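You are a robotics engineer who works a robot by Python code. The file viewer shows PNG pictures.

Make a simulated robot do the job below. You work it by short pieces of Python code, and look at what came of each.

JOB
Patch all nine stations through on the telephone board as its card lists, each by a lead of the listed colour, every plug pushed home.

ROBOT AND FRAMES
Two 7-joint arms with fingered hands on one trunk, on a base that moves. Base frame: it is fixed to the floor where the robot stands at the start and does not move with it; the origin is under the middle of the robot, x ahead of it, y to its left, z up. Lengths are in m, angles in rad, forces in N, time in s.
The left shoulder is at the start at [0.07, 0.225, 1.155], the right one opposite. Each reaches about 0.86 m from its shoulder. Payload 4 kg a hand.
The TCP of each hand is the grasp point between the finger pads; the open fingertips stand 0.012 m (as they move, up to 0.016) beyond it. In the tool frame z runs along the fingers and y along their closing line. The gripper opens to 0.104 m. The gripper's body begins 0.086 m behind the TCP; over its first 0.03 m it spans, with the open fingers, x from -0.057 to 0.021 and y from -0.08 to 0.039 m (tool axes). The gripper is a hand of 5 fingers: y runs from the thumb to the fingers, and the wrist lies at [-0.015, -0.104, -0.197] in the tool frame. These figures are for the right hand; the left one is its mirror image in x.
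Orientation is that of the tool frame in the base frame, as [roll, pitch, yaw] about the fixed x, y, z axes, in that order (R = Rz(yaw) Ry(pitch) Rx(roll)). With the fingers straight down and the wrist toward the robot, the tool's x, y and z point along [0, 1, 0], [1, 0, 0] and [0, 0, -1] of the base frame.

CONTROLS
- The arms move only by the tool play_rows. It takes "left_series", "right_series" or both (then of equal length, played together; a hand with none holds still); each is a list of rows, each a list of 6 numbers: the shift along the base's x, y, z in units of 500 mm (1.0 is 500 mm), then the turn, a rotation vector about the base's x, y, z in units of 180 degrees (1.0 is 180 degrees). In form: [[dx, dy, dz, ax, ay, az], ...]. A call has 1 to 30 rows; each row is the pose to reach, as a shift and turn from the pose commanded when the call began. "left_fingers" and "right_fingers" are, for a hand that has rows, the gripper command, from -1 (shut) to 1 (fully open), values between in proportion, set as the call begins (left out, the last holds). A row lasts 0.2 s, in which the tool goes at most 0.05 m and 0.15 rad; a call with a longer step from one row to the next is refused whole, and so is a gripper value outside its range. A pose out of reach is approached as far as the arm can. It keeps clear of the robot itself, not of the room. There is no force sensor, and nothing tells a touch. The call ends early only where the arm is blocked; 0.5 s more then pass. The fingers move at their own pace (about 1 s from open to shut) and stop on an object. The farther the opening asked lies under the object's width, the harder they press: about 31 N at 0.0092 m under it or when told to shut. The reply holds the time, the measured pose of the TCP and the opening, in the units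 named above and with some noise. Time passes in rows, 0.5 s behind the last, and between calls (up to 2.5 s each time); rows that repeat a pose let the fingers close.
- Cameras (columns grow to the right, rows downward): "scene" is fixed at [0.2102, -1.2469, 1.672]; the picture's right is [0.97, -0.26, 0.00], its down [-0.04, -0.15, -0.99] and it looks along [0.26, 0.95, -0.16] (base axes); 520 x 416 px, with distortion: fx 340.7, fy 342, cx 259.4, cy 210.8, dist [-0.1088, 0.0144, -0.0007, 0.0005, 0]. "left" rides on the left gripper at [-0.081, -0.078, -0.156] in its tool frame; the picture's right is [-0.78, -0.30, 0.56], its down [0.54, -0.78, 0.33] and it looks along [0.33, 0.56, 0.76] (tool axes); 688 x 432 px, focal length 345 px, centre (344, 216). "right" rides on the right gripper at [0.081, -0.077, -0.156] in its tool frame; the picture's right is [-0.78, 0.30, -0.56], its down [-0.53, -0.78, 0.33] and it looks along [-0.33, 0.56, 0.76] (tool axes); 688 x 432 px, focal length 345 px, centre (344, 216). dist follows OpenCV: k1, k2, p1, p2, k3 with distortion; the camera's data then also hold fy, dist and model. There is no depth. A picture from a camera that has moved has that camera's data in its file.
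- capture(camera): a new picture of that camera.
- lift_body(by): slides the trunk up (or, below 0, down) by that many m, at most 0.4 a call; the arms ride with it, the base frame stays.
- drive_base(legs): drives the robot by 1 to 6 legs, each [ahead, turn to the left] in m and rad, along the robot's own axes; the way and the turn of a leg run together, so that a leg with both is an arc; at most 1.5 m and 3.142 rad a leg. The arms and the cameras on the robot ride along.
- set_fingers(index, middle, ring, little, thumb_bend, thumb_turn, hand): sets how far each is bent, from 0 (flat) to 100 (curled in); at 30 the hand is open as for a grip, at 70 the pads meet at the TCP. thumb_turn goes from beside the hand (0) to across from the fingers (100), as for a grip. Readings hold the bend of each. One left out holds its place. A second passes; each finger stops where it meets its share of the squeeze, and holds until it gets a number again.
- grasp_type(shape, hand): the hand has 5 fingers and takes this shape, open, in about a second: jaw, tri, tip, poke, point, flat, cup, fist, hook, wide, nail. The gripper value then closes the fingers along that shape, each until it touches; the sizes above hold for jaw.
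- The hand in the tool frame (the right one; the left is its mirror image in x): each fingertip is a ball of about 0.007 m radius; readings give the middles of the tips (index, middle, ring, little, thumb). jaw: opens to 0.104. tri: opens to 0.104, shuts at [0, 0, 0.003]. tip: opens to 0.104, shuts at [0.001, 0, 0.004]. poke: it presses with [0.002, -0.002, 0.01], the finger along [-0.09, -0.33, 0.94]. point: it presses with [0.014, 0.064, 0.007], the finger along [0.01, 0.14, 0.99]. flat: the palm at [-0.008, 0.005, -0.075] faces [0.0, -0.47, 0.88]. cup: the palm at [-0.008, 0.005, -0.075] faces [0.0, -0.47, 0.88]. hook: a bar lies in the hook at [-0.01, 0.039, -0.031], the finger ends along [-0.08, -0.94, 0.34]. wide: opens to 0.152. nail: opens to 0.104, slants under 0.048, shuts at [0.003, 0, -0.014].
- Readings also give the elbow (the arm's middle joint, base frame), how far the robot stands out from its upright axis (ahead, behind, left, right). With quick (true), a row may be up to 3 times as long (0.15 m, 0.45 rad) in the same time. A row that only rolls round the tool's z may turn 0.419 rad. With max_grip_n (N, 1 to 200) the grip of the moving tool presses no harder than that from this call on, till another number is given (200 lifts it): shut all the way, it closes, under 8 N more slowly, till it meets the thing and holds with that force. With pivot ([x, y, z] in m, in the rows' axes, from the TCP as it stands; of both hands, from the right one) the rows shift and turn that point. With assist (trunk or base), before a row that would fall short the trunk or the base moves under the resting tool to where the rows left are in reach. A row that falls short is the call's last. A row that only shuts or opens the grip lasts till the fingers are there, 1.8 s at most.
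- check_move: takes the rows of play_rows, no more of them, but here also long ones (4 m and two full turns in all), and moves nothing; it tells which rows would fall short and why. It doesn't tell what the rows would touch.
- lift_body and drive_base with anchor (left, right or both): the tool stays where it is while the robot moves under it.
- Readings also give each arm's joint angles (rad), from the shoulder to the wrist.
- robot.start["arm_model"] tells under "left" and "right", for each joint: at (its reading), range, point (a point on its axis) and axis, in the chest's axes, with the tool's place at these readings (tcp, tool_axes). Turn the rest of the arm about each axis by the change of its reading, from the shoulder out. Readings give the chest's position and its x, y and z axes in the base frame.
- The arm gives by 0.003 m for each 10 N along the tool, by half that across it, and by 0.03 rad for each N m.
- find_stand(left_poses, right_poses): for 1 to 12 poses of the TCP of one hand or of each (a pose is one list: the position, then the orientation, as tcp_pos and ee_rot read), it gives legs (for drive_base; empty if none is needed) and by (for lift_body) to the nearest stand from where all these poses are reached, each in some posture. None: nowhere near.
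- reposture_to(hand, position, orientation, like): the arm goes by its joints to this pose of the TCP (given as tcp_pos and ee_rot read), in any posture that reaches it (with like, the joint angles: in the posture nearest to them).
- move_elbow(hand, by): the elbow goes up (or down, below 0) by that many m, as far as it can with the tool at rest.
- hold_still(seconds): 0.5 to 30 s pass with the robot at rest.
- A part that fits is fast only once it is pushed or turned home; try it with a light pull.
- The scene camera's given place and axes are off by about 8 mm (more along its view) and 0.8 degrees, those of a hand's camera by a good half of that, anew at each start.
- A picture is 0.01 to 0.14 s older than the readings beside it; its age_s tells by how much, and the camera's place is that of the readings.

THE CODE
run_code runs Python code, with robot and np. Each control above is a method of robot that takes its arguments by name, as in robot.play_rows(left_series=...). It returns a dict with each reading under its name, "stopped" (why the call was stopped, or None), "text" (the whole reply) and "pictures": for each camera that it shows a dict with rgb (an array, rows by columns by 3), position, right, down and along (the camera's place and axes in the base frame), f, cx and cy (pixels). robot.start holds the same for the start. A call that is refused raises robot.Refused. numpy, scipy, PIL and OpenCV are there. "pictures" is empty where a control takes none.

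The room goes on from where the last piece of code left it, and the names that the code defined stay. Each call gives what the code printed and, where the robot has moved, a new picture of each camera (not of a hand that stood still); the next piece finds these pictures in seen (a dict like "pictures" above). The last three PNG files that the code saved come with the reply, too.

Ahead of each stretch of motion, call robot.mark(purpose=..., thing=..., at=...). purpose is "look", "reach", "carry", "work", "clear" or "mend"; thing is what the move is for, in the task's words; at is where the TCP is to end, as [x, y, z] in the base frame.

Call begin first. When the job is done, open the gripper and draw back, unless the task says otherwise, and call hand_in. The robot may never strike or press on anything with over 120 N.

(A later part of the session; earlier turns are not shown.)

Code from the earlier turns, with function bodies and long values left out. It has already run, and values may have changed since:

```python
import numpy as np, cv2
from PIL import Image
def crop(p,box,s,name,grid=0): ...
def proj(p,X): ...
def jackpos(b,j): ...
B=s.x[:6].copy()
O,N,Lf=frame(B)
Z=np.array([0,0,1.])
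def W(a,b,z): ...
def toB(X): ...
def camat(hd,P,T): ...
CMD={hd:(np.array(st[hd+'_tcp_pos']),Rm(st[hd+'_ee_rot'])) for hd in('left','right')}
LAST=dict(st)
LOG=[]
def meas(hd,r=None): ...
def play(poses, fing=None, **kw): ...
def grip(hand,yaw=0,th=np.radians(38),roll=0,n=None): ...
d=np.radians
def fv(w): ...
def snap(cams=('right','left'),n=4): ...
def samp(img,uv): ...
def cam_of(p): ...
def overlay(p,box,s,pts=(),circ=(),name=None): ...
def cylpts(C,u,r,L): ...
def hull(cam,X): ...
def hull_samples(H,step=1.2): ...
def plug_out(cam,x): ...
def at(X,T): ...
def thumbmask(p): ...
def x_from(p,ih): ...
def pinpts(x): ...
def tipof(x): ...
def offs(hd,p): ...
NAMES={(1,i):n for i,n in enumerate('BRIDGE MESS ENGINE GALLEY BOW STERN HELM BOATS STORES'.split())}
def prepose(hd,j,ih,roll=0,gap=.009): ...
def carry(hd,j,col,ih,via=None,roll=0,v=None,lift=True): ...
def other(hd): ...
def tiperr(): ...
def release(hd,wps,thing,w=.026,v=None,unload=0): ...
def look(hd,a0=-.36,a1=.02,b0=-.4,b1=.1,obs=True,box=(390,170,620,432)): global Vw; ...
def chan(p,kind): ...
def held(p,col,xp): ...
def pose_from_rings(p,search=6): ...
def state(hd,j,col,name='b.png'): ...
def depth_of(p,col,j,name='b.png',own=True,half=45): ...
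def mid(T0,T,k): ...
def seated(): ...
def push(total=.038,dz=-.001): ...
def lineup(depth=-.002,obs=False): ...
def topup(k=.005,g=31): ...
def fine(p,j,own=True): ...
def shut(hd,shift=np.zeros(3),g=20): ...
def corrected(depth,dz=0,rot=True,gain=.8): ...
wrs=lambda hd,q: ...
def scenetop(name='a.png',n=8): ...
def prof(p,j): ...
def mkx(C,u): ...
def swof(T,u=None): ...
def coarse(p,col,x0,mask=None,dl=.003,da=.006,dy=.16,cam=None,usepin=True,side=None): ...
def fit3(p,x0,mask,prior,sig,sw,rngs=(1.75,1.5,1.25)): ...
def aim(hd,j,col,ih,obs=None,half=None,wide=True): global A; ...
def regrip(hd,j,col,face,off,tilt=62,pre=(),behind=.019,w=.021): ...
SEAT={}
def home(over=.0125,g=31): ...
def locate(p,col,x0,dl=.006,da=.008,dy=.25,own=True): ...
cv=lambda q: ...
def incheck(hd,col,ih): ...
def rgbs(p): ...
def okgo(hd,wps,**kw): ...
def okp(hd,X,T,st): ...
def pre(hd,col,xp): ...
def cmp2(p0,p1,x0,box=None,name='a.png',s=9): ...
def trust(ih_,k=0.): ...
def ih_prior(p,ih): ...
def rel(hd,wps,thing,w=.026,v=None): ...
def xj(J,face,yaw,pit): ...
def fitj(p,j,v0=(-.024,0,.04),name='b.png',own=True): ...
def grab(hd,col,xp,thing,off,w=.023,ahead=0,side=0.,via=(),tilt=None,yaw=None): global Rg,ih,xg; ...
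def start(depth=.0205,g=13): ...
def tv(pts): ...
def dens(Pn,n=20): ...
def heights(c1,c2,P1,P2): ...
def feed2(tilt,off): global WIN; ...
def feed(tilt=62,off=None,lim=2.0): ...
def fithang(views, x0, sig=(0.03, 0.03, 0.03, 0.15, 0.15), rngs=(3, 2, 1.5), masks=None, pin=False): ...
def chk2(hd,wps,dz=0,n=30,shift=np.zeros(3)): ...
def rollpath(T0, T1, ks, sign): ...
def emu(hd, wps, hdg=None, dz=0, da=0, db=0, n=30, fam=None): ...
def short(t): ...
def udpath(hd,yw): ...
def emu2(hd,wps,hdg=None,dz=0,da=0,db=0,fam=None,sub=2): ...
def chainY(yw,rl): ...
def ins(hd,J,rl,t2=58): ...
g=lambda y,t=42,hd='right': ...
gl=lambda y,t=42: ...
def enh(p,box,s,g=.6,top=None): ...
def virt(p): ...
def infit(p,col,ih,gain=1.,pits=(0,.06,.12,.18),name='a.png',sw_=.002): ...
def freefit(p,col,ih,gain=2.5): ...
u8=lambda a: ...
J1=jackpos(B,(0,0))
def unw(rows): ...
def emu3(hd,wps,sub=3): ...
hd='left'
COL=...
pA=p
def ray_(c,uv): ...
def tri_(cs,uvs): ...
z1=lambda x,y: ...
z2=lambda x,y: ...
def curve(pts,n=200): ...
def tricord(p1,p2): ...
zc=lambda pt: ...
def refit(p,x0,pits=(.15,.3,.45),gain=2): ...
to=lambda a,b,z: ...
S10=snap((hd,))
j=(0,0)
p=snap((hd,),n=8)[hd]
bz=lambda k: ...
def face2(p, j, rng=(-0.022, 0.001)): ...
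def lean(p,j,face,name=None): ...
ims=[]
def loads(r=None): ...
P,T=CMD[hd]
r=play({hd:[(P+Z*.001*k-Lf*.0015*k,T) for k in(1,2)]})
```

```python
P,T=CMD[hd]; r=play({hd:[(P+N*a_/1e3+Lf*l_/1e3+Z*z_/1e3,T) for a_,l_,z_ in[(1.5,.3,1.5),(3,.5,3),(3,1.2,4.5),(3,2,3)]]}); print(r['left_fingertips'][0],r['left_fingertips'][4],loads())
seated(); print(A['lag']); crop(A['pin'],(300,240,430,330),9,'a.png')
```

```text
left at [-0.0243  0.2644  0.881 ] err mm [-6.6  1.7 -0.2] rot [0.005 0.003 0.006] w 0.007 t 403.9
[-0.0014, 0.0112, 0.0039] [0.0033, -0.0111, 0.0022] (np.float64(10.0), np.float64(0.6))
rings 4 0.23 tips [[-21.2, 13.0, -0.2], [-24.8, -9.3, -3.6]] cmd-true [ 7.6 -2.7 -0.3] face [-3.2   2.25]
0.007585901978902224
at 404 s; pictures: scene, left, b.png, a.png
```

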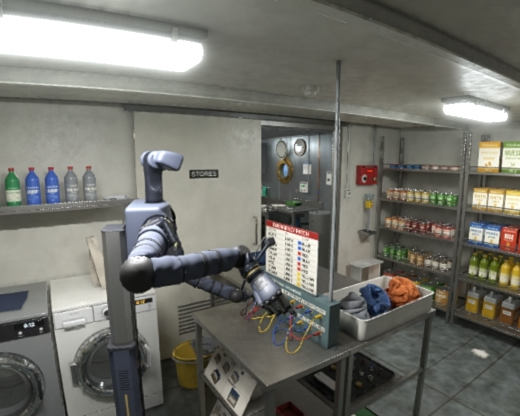

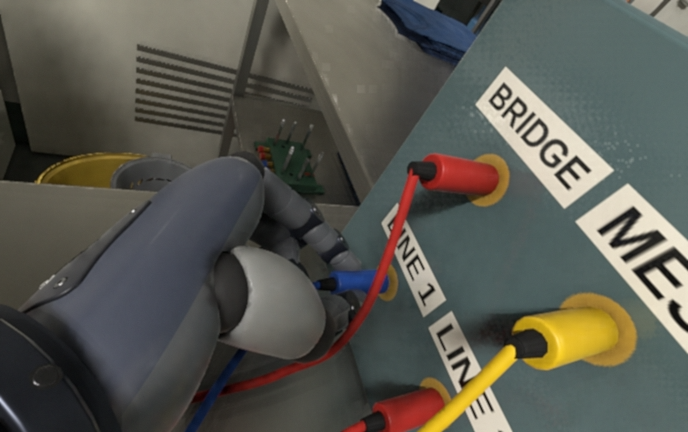

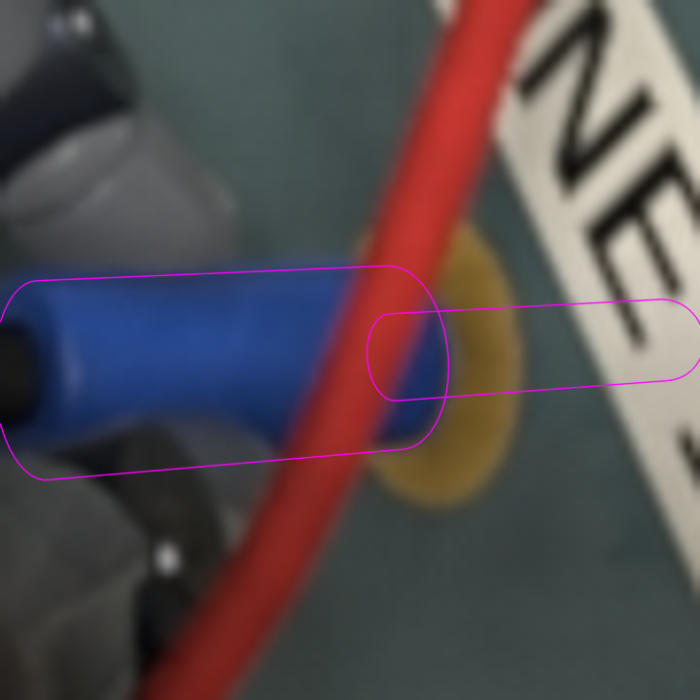

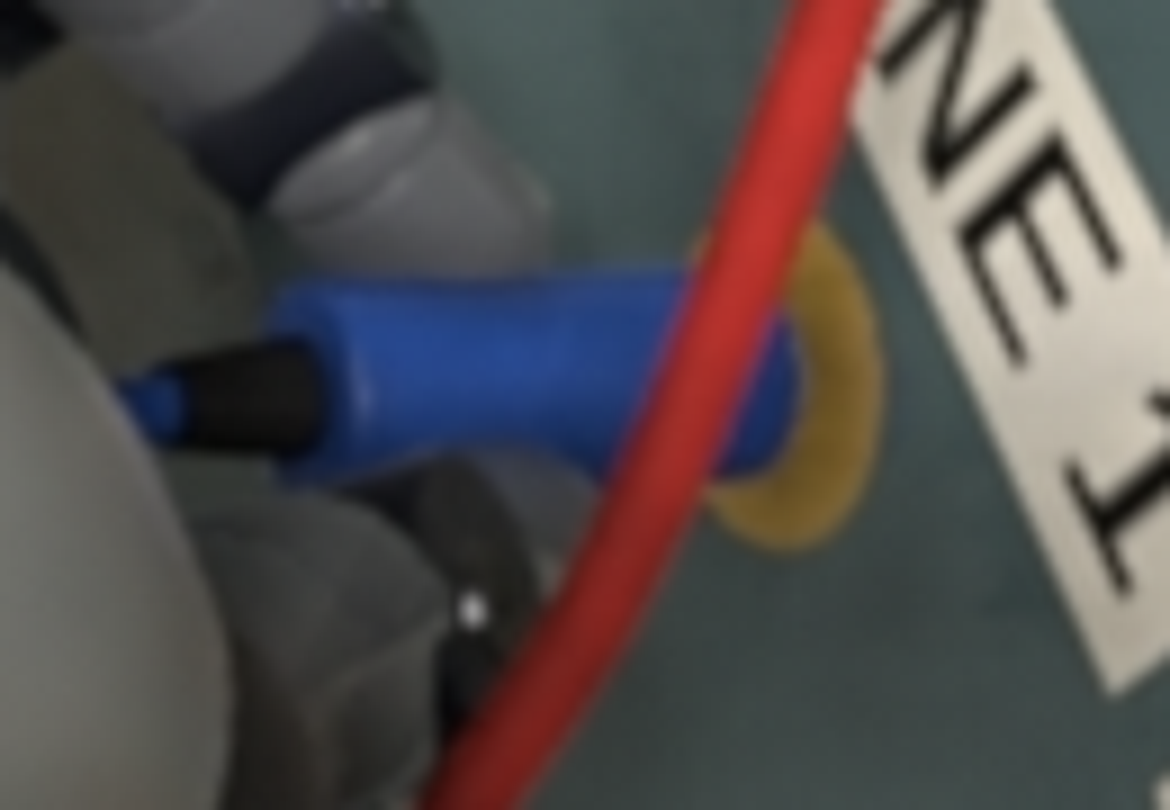

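```python
robot.mark(purpose='work',thing='push the blue plug home in LINE 1',at=(meas(hd)[0]+N*.003).tolist())
P,T=CMD[hd]; r=play({hd:[(P+N*.0045-Z*.0003,T),(P+N*.009-Z*.0007,T)]}); print(r['left_fingertips'][0],r['left_fingertips'][4],loads())
WIN=(-.008,.0005); seated(); print(A['lag'],fine(A['pin'],j)); crop(A['pin'],(300,240,430,330),9,'a.png')
```

```text
left at [-0.0215  0.2643  0.882 ] err mm [-12.8   1.7   1.5] rot [0.005 0.003 0.006] w 0.0071 t 404.7
[-0.0004, 0.011, 0.0038] [0.0033, -0.0111, 0.0022] (np.float64(21.9), np.float64(7.5))
rings 4 0.24 tips [[-18.5, 13.0, -1.2], [-21.5, -9.1, -3.8]] cmd-true [13.2 -2.9 -0.8] face [-0.8   3.04]
0.01324221349268231 (array([ -0.78, -31.2 ,   6.79,   0.29,   0.  ]), 57)
at 405 s; pictures: scene, left, b.png, a.png
```

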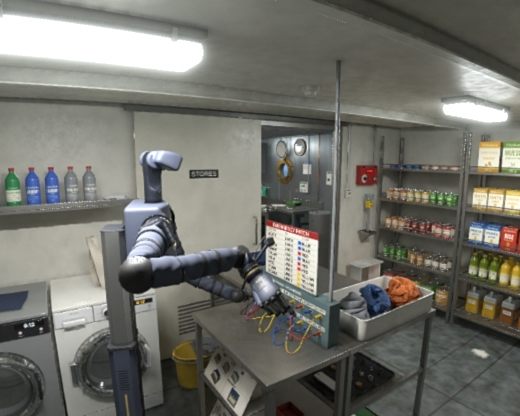

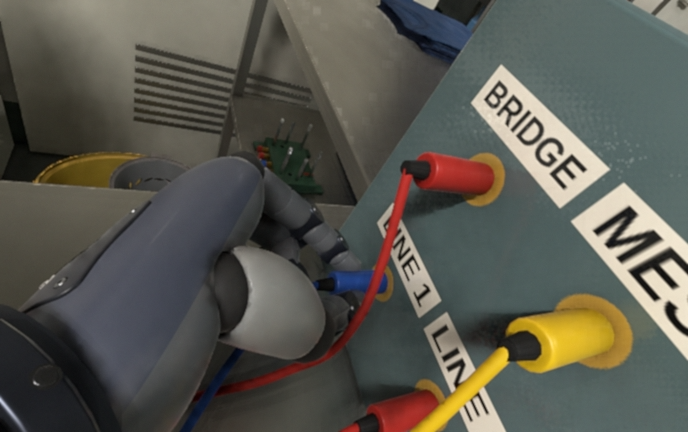

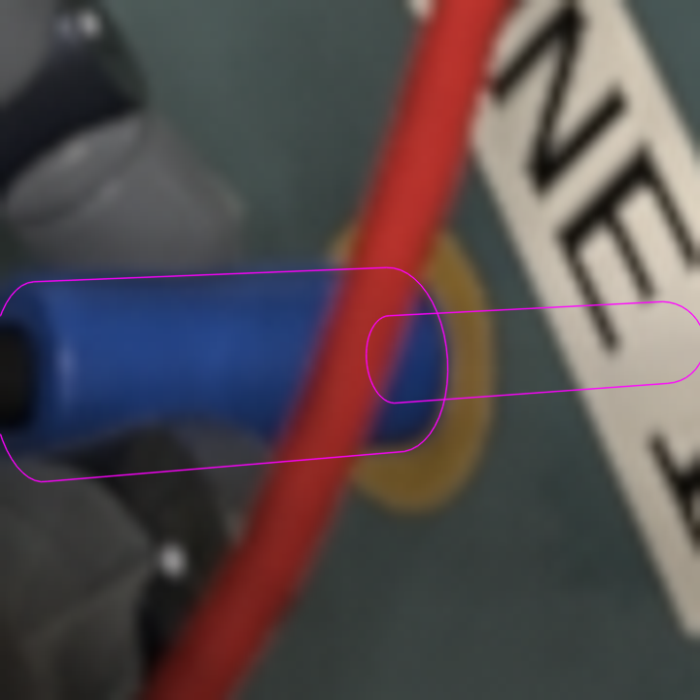

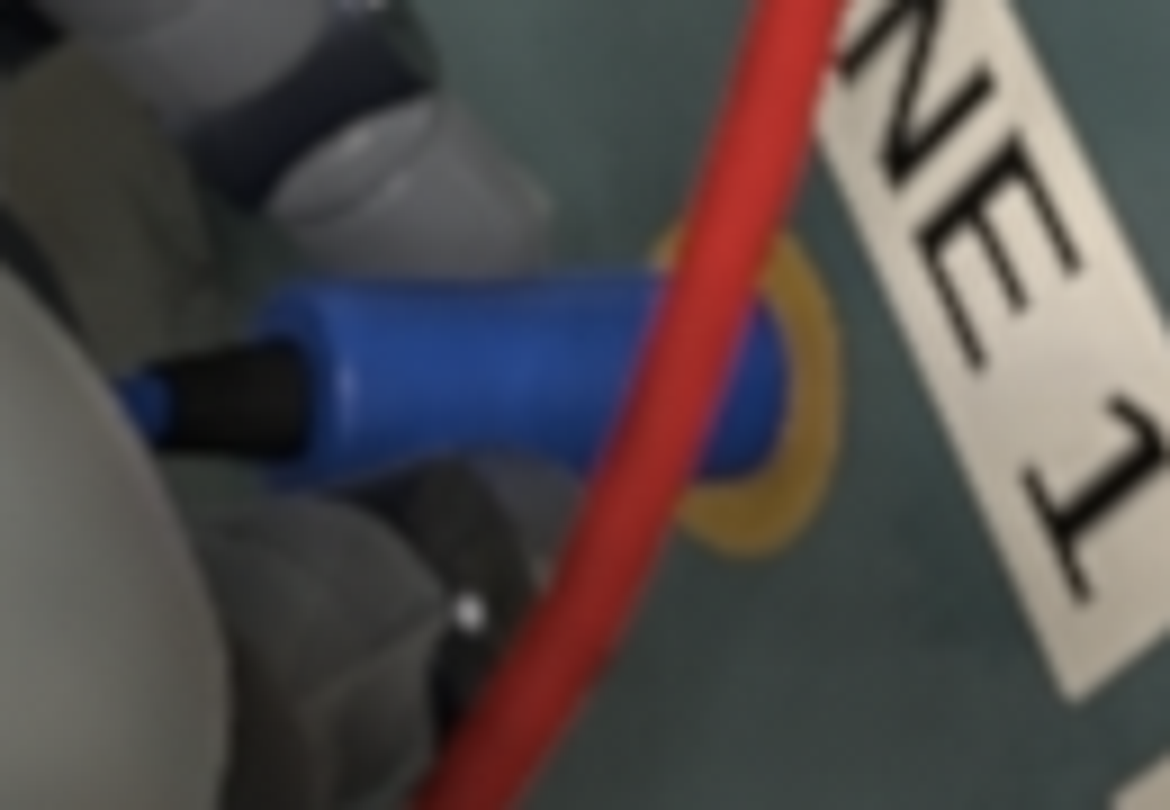

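```python
SEAT[j]=A['pin']; m=thumbmask(A['pin']); print(type(m),getattr(m,'shape',None))
hp=np.array([(0,305),(100,235),(185,170),(245,150),(270,165),(335,225),(360,260),(385,310),(370,345),(320,372),(215,345),(170,432),(0,432)],np.int32)
pts=[jackpos(B,q)-N*.02 for q in COL]+[W(-.16,b_,.83) for b_ in(.24,.16,.08,0,-.1,-.2,-.28)]
best=[]
for a_ in(-.26,-.30,-.34):
  for b_ in(.08,.14,.2,.26):
    for z_ in(.98,1.04,1.1):
      for yw_ in(-50,-65,-80):
        for tl in(20,30,42):
            P_,T_=at(W(a_,b_,z_),grip(hd,d(yw_),d(tl))); uv=proj(camat(hd,P_,T_),np.array(pts))
            mg=min(min(u_[0],688-u_[0],u_[1],432-u_[1],-cv2.pointPolygonTest(hp,(float(u_[0]),float(u_[1])),True)) for u_ in uv)
            best.append((round(mg),a_,b_,z_,yw_,tl,round(np.linalg.norm(uv[0]-uv[8]))))
best=[b_ for b_ in best if b_[0]>8]; best.sort(key=lambda z:-z[6]); print(best[:12])
```

```text
<class 'numpy.ndarray'> (432, 688)
[]
at 405 s; pictures: none, as the robot has not moved
```

```python
best=[]
for a_ in(-.24,-.28,-.32,-.36):
  for b_ in(0,.04,.08,.14,.2,.26):
    for z_ in(.98,1.04,1.1,1.16):
      for yw_ in(-35,-50,-65,-80):
        for tl in(0,10,20,30,42):
            P_,T_=at(W(a_,b_,z_),grip(hd,d(yw_),d(tl))); uv=proj(camat(hd,P_,T_),np.array(pts))
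            mg=[min(u_[0],688-u_[0],u_[1],432-u_[1],-cv2.pointPolygonTest(hp,(float(u_[0]),float(u_[1])),True)) for u_ in uv]
            best.append((round(min(mg[:18])),round(min(mg[18:])),a_,b_,z_,yw_,tl,round(np.linalg.norm(uv[0]-uv[8]))))
b1=[b_ for b_ in best if b_[0]>10 and b_[1]>0]; b1.sort(key=lambda z:-z[7]); print(len(b1),b1[:15])
b2=sorted(best,key=lambda z:-min(z[0],z[1]))[:10]; print(b2)
```

```text
1 [(28, 8, -0.36, 0.26, 1.16, -80, 30, 336)]
[(9, 14, -0.36, 0.26, 0.98, -80, 42, 374), (28, 8, -0.36, 0.26, 1.16, -80, 30, 336), (11, 0, -0.32, 0.26, 1.16, -80, 30, 351), (43, -1, -0.36, 0.26, 1.04, -80, 42, 341), (-5, -4, -0.36, 0, 1.1, -35, 42, 403), (2, -6, -0.36, 0.2, 1.04, -80, 30, 411), (0, -9, -0.36, 0.26, 1.1, -80, 30, 370), (6, -9, -0.36, 0.26, 1.16, -65, 42, 327), (-10, 11, -0.36, 0, 0.98, -50, 42, 459), (-12, -6, -0.32, 0.26, 0.98, -80, 42, 393)]
at 405 s; pictures: none, as the robot has not moved
```

```python
P,T=CMD[hd]; fin=at(W(-.36,.24,1.04),grip(hd,d(-78),d(36)))
wps=[at(W(-.085,.272,.915),grip(hd,0,d(56))),at(W(-.17,.275,.965),grip(hd,d(-12),d(46)))]
print(emu3(hd,wps+[fin]))
rel(hd,wps,'the blue plug in LINE 1',w=.024,v=[.022,.035])
F1=snap((hd,),n=8)[hd]; print(pose_from_rings(F1)[1:],len(F1['rings'])); WIN=(-.006,.0005)
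for j_ in[(0,0),(1,0),(1,1),(0,1),(0,2),(1,2)]:
    try: print(j_,depth_of(F1,COL[j_],j_,None,False),fine(F1,j_,False))
    except Exception as e: print(j_,e)
Image.fromarray(u8(F1['rgb'])).resize((1720,1080),Image.LANCZOS).save('a.png')
```

```text
every row is in reach
left at [-0.0227  0.2634  0.8809] err mm [-2.4  0.8  0.4] rot [ 0.001 -0.002  0.002] w 0.0067 t 405.4
left at [-0.1737  0.2744  0.9673] err mm [-1.4 -1.6 -0.1] rot [-0.001  0.003 -0.004] w 0.027 t 407.6
(array([-2. , -0.5, -0. , -0.3, -0.6, -0.3]), 0.17) 4
(0, 0) (-0.8, 3.89) (array([ -1.07, -31.45,   6.92,   0.01,   0.  ]), 64)
(1, 0) (-0.8, 3.32) (array([ -0.42, -30.86,   6.64,  -0.  ,  -0.  ]), 71)
(1, 1) (-1.4, 0.66) (array([ -0.94, -31.2 ,   7.12,   0.01,  -0.  ]), 96)
(0, 1) (-1.2, 3.53) (array([ -1.06, -31.04,   6.92,   0.44,  -0.  ]), 72)
(0, 2) (-1.0, 3.77) (array([ -0.57, -31.73,   6.49,  -0.04,   0.  ]), 74)
(1, 2) (-6.0, -9.0) (array([ -0.45, -30.85,   6.9 ,   0.  ,   0.  ]), 0)
at 408 s; pictures: scene, right, left, a.png
```

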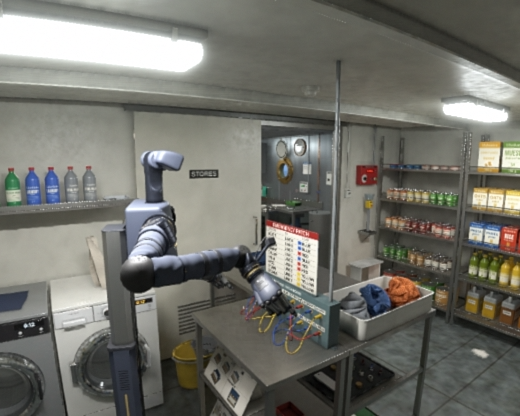

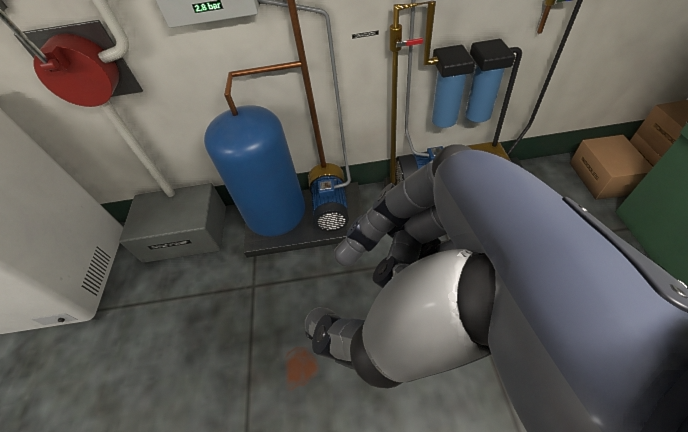

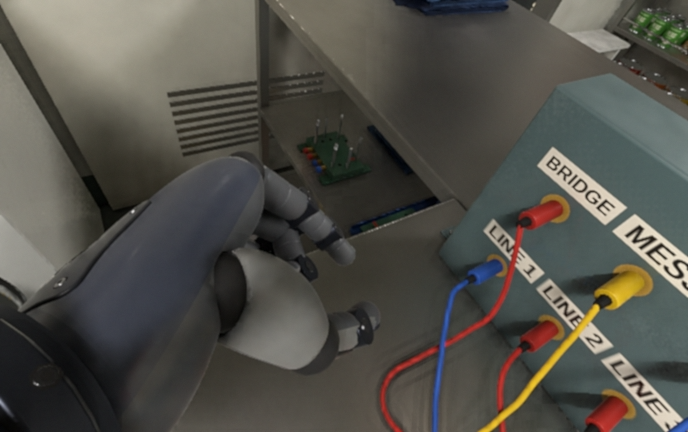

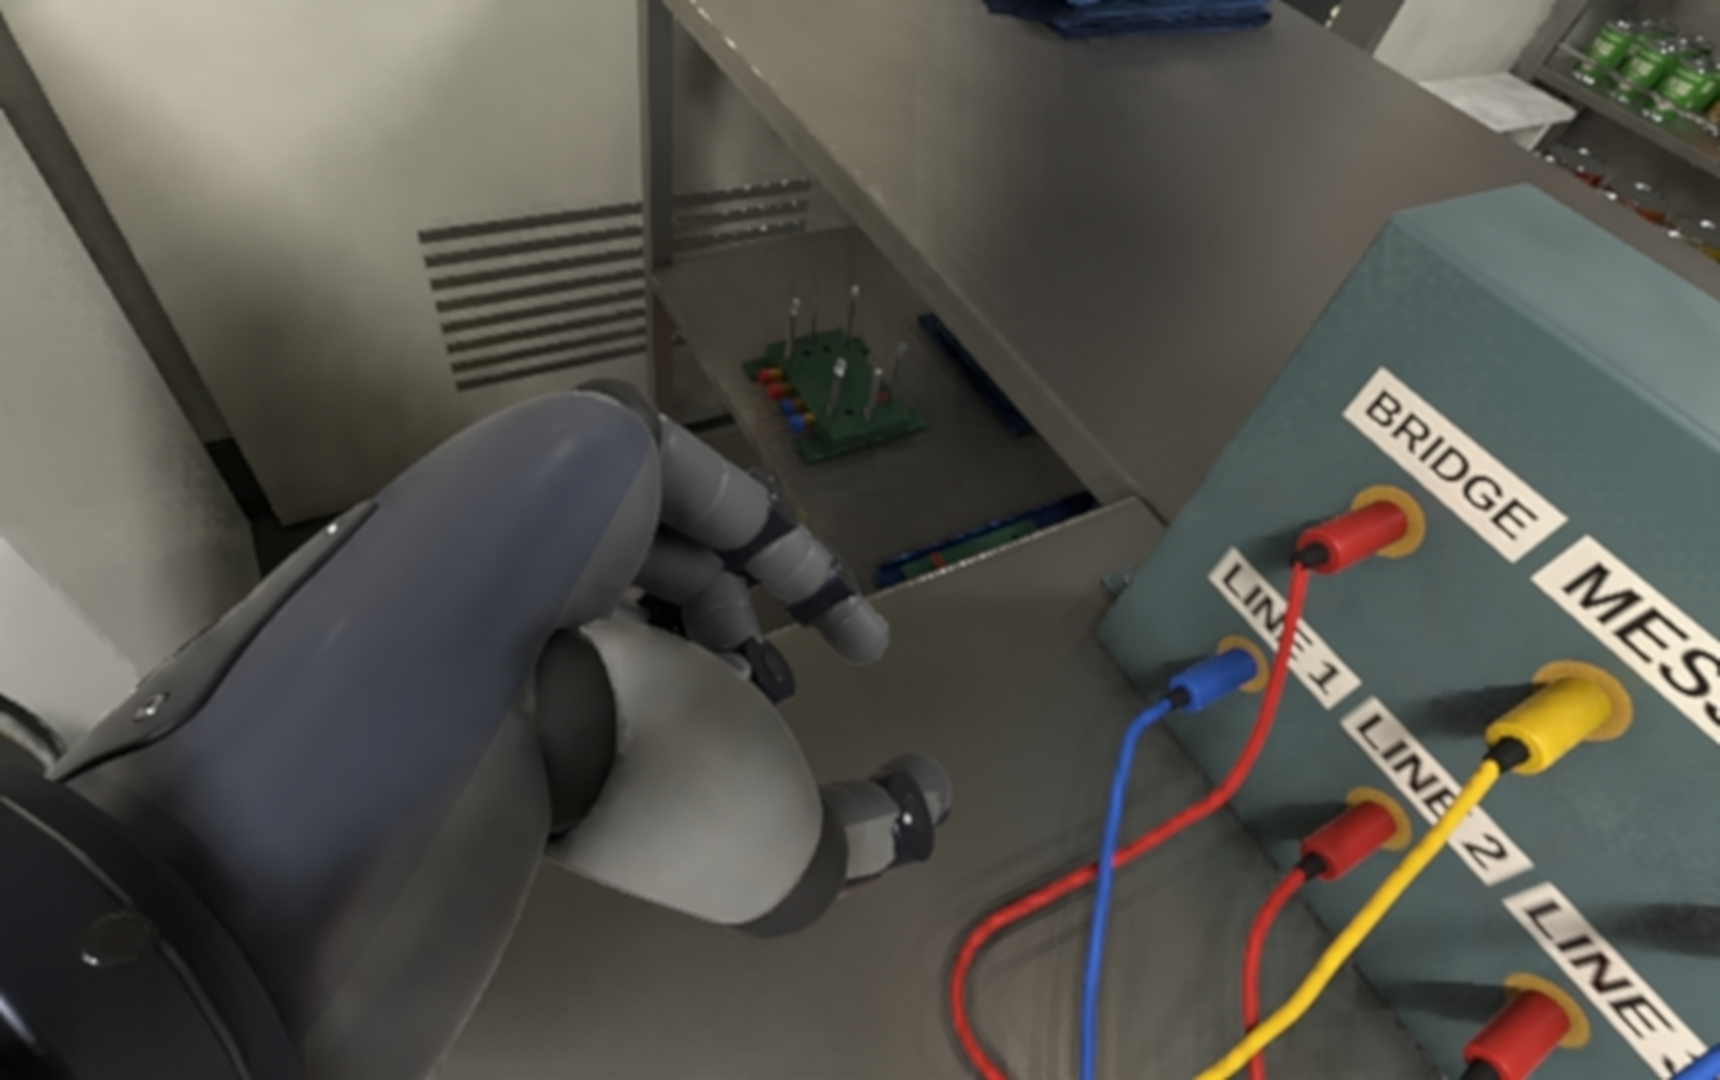

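```python
robot.mark(purpose='clear',thing='the telephone board',at=fin[0].tolist())
okgo(hd,[fin],f=fv(.06),w=.14)
F2=snap((hd,),n=12)[hd]; print(pose_from_rings(F2)[1:],len(F2['rings'])); WIN=(-.006,.0005)
for j_ in COL:
    try: print(NAMES[j_],COL[j_],depth_of(F2,COL[j_],j_,None,False),fine(F2,j_,False))
    except Exception as e: print(j_,e)
Image.fromarray(u8(F2['rgb'])).resize((1892,1188),Image.LANCZOS).save('a.png')
sc=snap(('scene',),n=12)['scene']; crop(sc,(200,210,345,365),8,'b.png')
```

```text
left at [-0.3618  0.2419  1.0428] err mm [-1.8 -0.2 -0. ] rot [ 0.002  0.003 -0.   ] w 0.0582 t 410.6
(array([-0.2,  0. ,  0.3, -0.1, -0.2, -0.4]), 0.17) 14
BRIDGE red (-1.8, 3.64) (array([ -0.81, -31.13,   6.57,   0.  ,   0.  ]), 36)
MESS yellow (0.4, 1.19) (array([ -1.84, -32.21,   7.29,   0.  ,  -0.  ]), 36)
ENGINE blue (-2.4, 4.35) (array([ -2.28, -30.21,   6.9 ,   0.  ,  -0.  ]), 38)
GALLEY red (-2.0, 4.3) (array([ -0.79, -31.22,   6.31,   0.  ,  -0.  ]), 40)
BOW blue (-2.4, 4.61) (array([ -2.15, -30.52,   6.89,  -0.  ,   0.  ]), 37)
STERN yellow (-1.0, 2.94) (array([ -1.8 , -32.28,   6.95,  -0.01,   0.01]), 43)
HELM red (-2.2, 5.09) (array([ -2.  , -31.12,   6.89,  -0.01,   0.02]), 37)
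BOATS blue (-2.2, 4.69) (array([ -1.21, -31.61,   6.27,  -0.  ,   0.01]), 38)
STORES yellow (-1.0, 3.67) (array([ -1.14, -31.54,   6.88,  -0.  ,   0.01]), 16)
LINE 1 blue (-2.0, 4.17) (array([ -2.13, -32.57,   6.9 ,  -0.  ,   0.  ]), 32)
LINE 2 red (-2.2, 4.06) (array([ -0.91, -31.27,   6.33,   0.  ,  -0.  ]), 33)
LINE 3 red (-2.4, 3.97) (array([ -1.51, -31.89,   6.51,   0.  ,  -0.  ]), 38)
LINE 4 yellow (0.2, 2.49) (array([ -0.54, -30.99,   6.93,   0.  ,  -0.  ]), 34)
LINE 5 yellow (-0.6, 2.27) (array([ -1.58, -31.96,   7.4 ,  -0.  ,   0.  ]), 39)
LINE 6 blue (-2.4, 3.67) (array([ -2.28, -32.73,   6.88,  -0.01,   0.01]), 27)
LINE 7 yellow (-1.0, 3.23) (array([ -1.15, -31.65,   6.92,  -0.01,   0.01]), 38)
LINE 8 blue (-2.4, 4.43) (array([ -2.1 , -30.96,   6.9 ,  -0.01,   0.01]), 41)
LINE 9 red (-1.6, 4.96) (array([ -0.86, -31.18,   6.09,  -0.  ,   0.25]), 44)
at 411 s; pictures: scene, left, a.png, b.png
```

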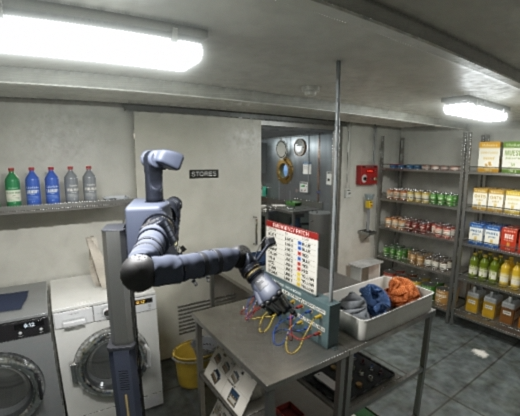

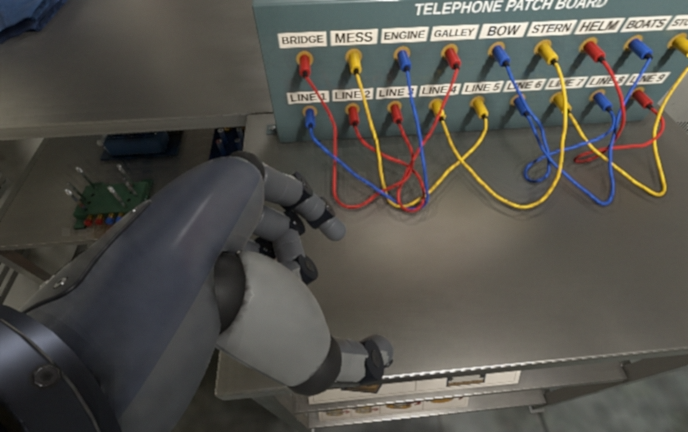

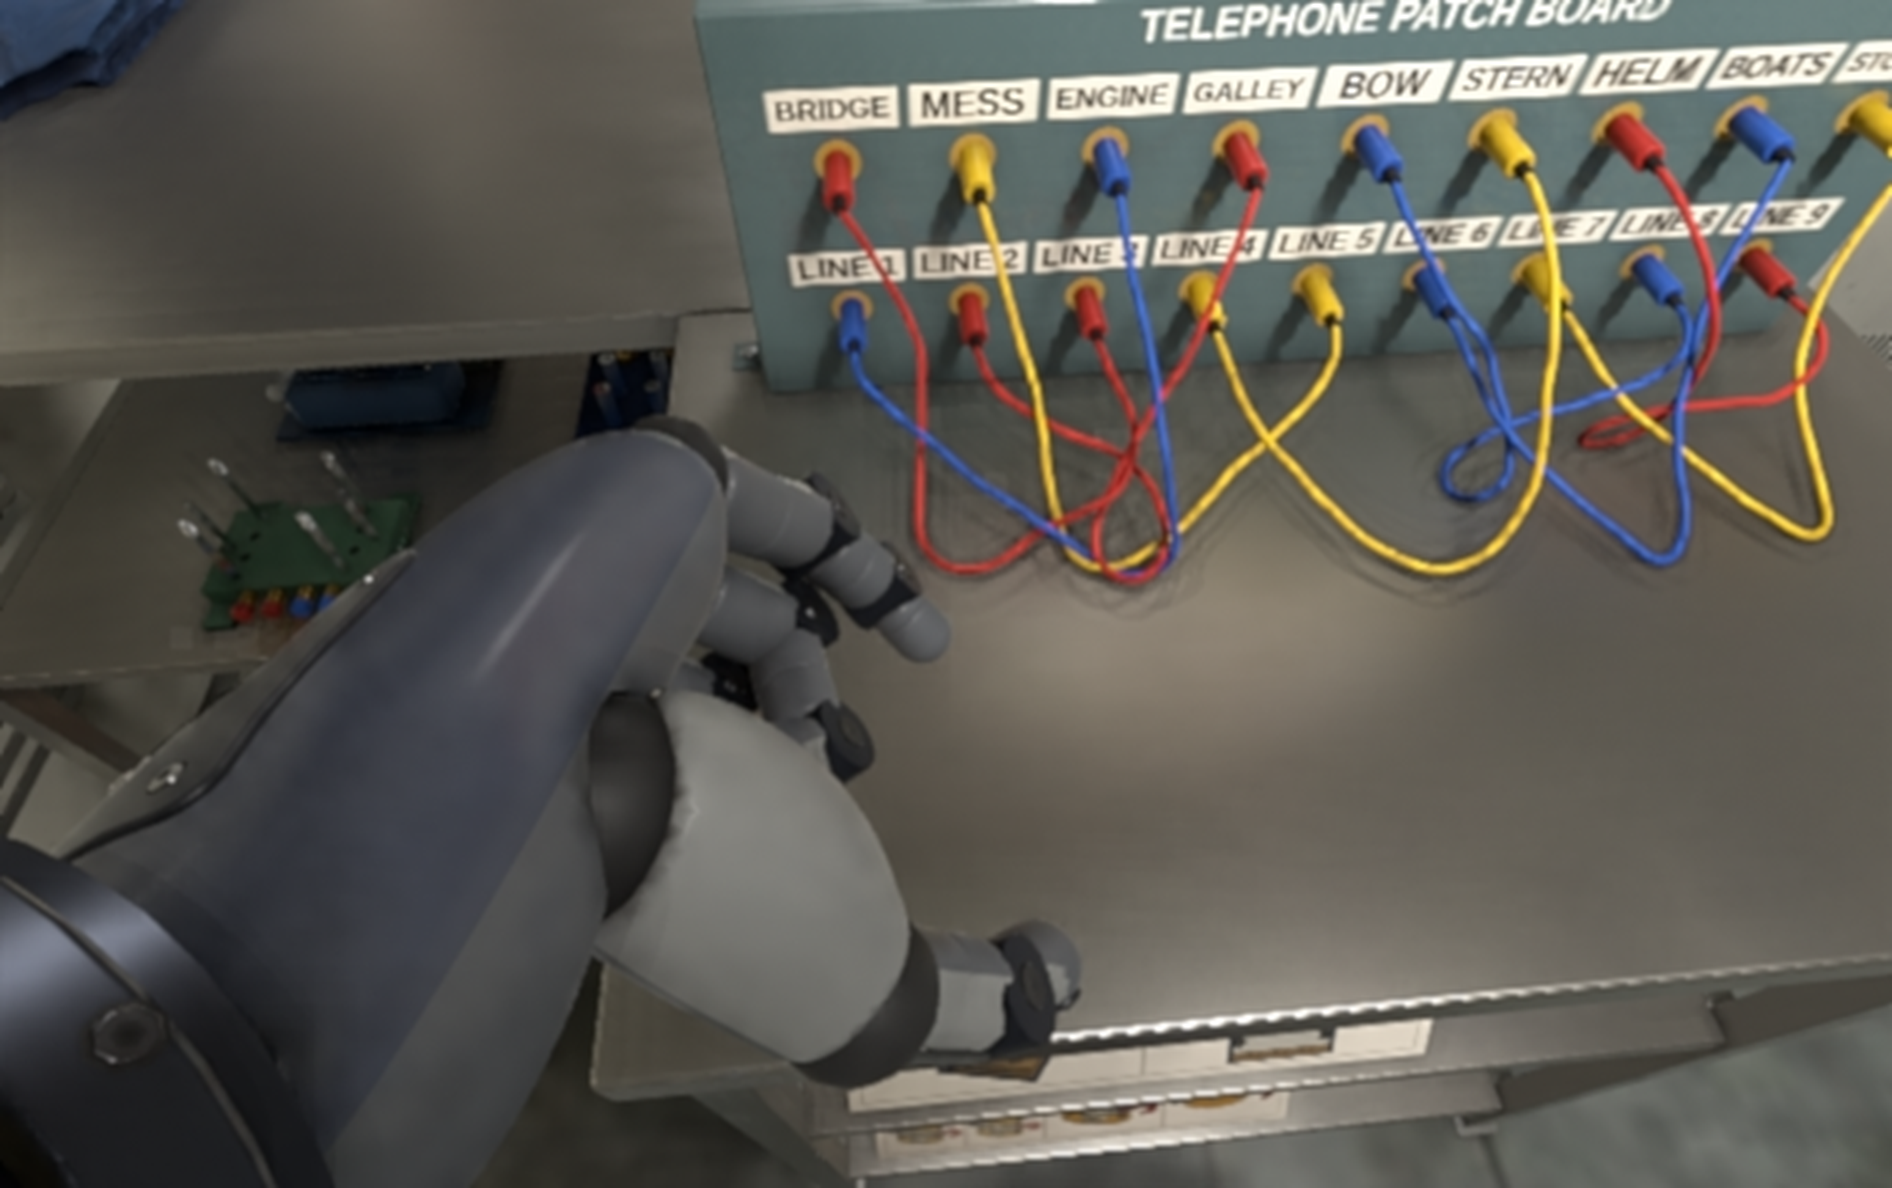

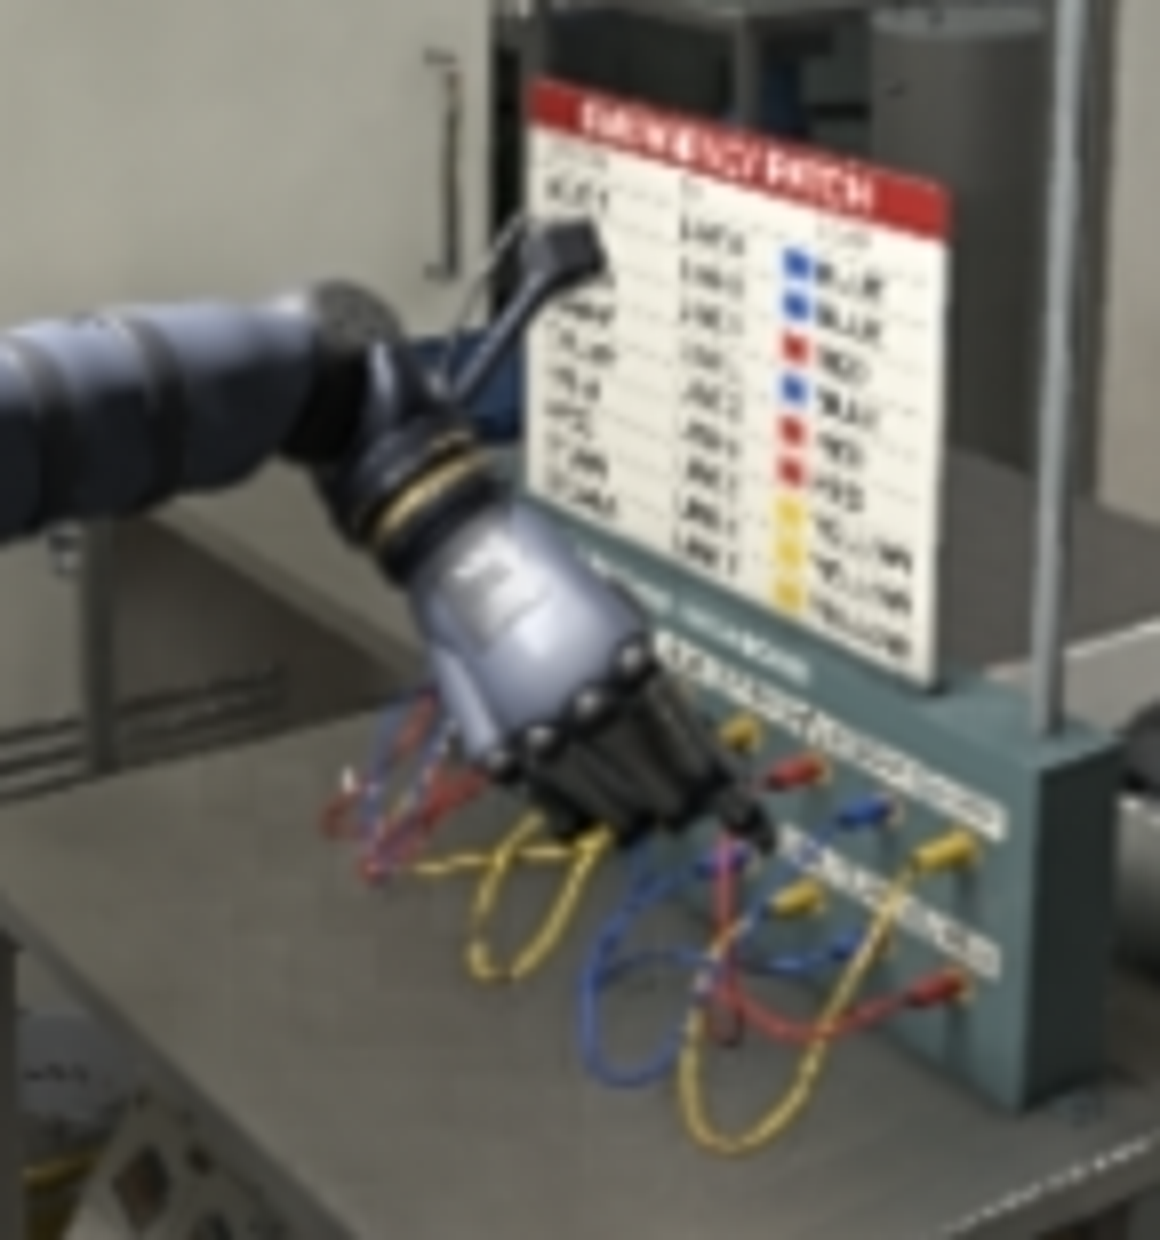

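```python
crop(F2,(490,40,670,220),8,'a.png'); crop(pA,(350,30,610,260),6,'b.png')
q=dict(S10[hd]); crop(q,(0,20,200,220),7,'c.png')
```

```text
at 411 s; pictures: a.png, b.png, c.png
```

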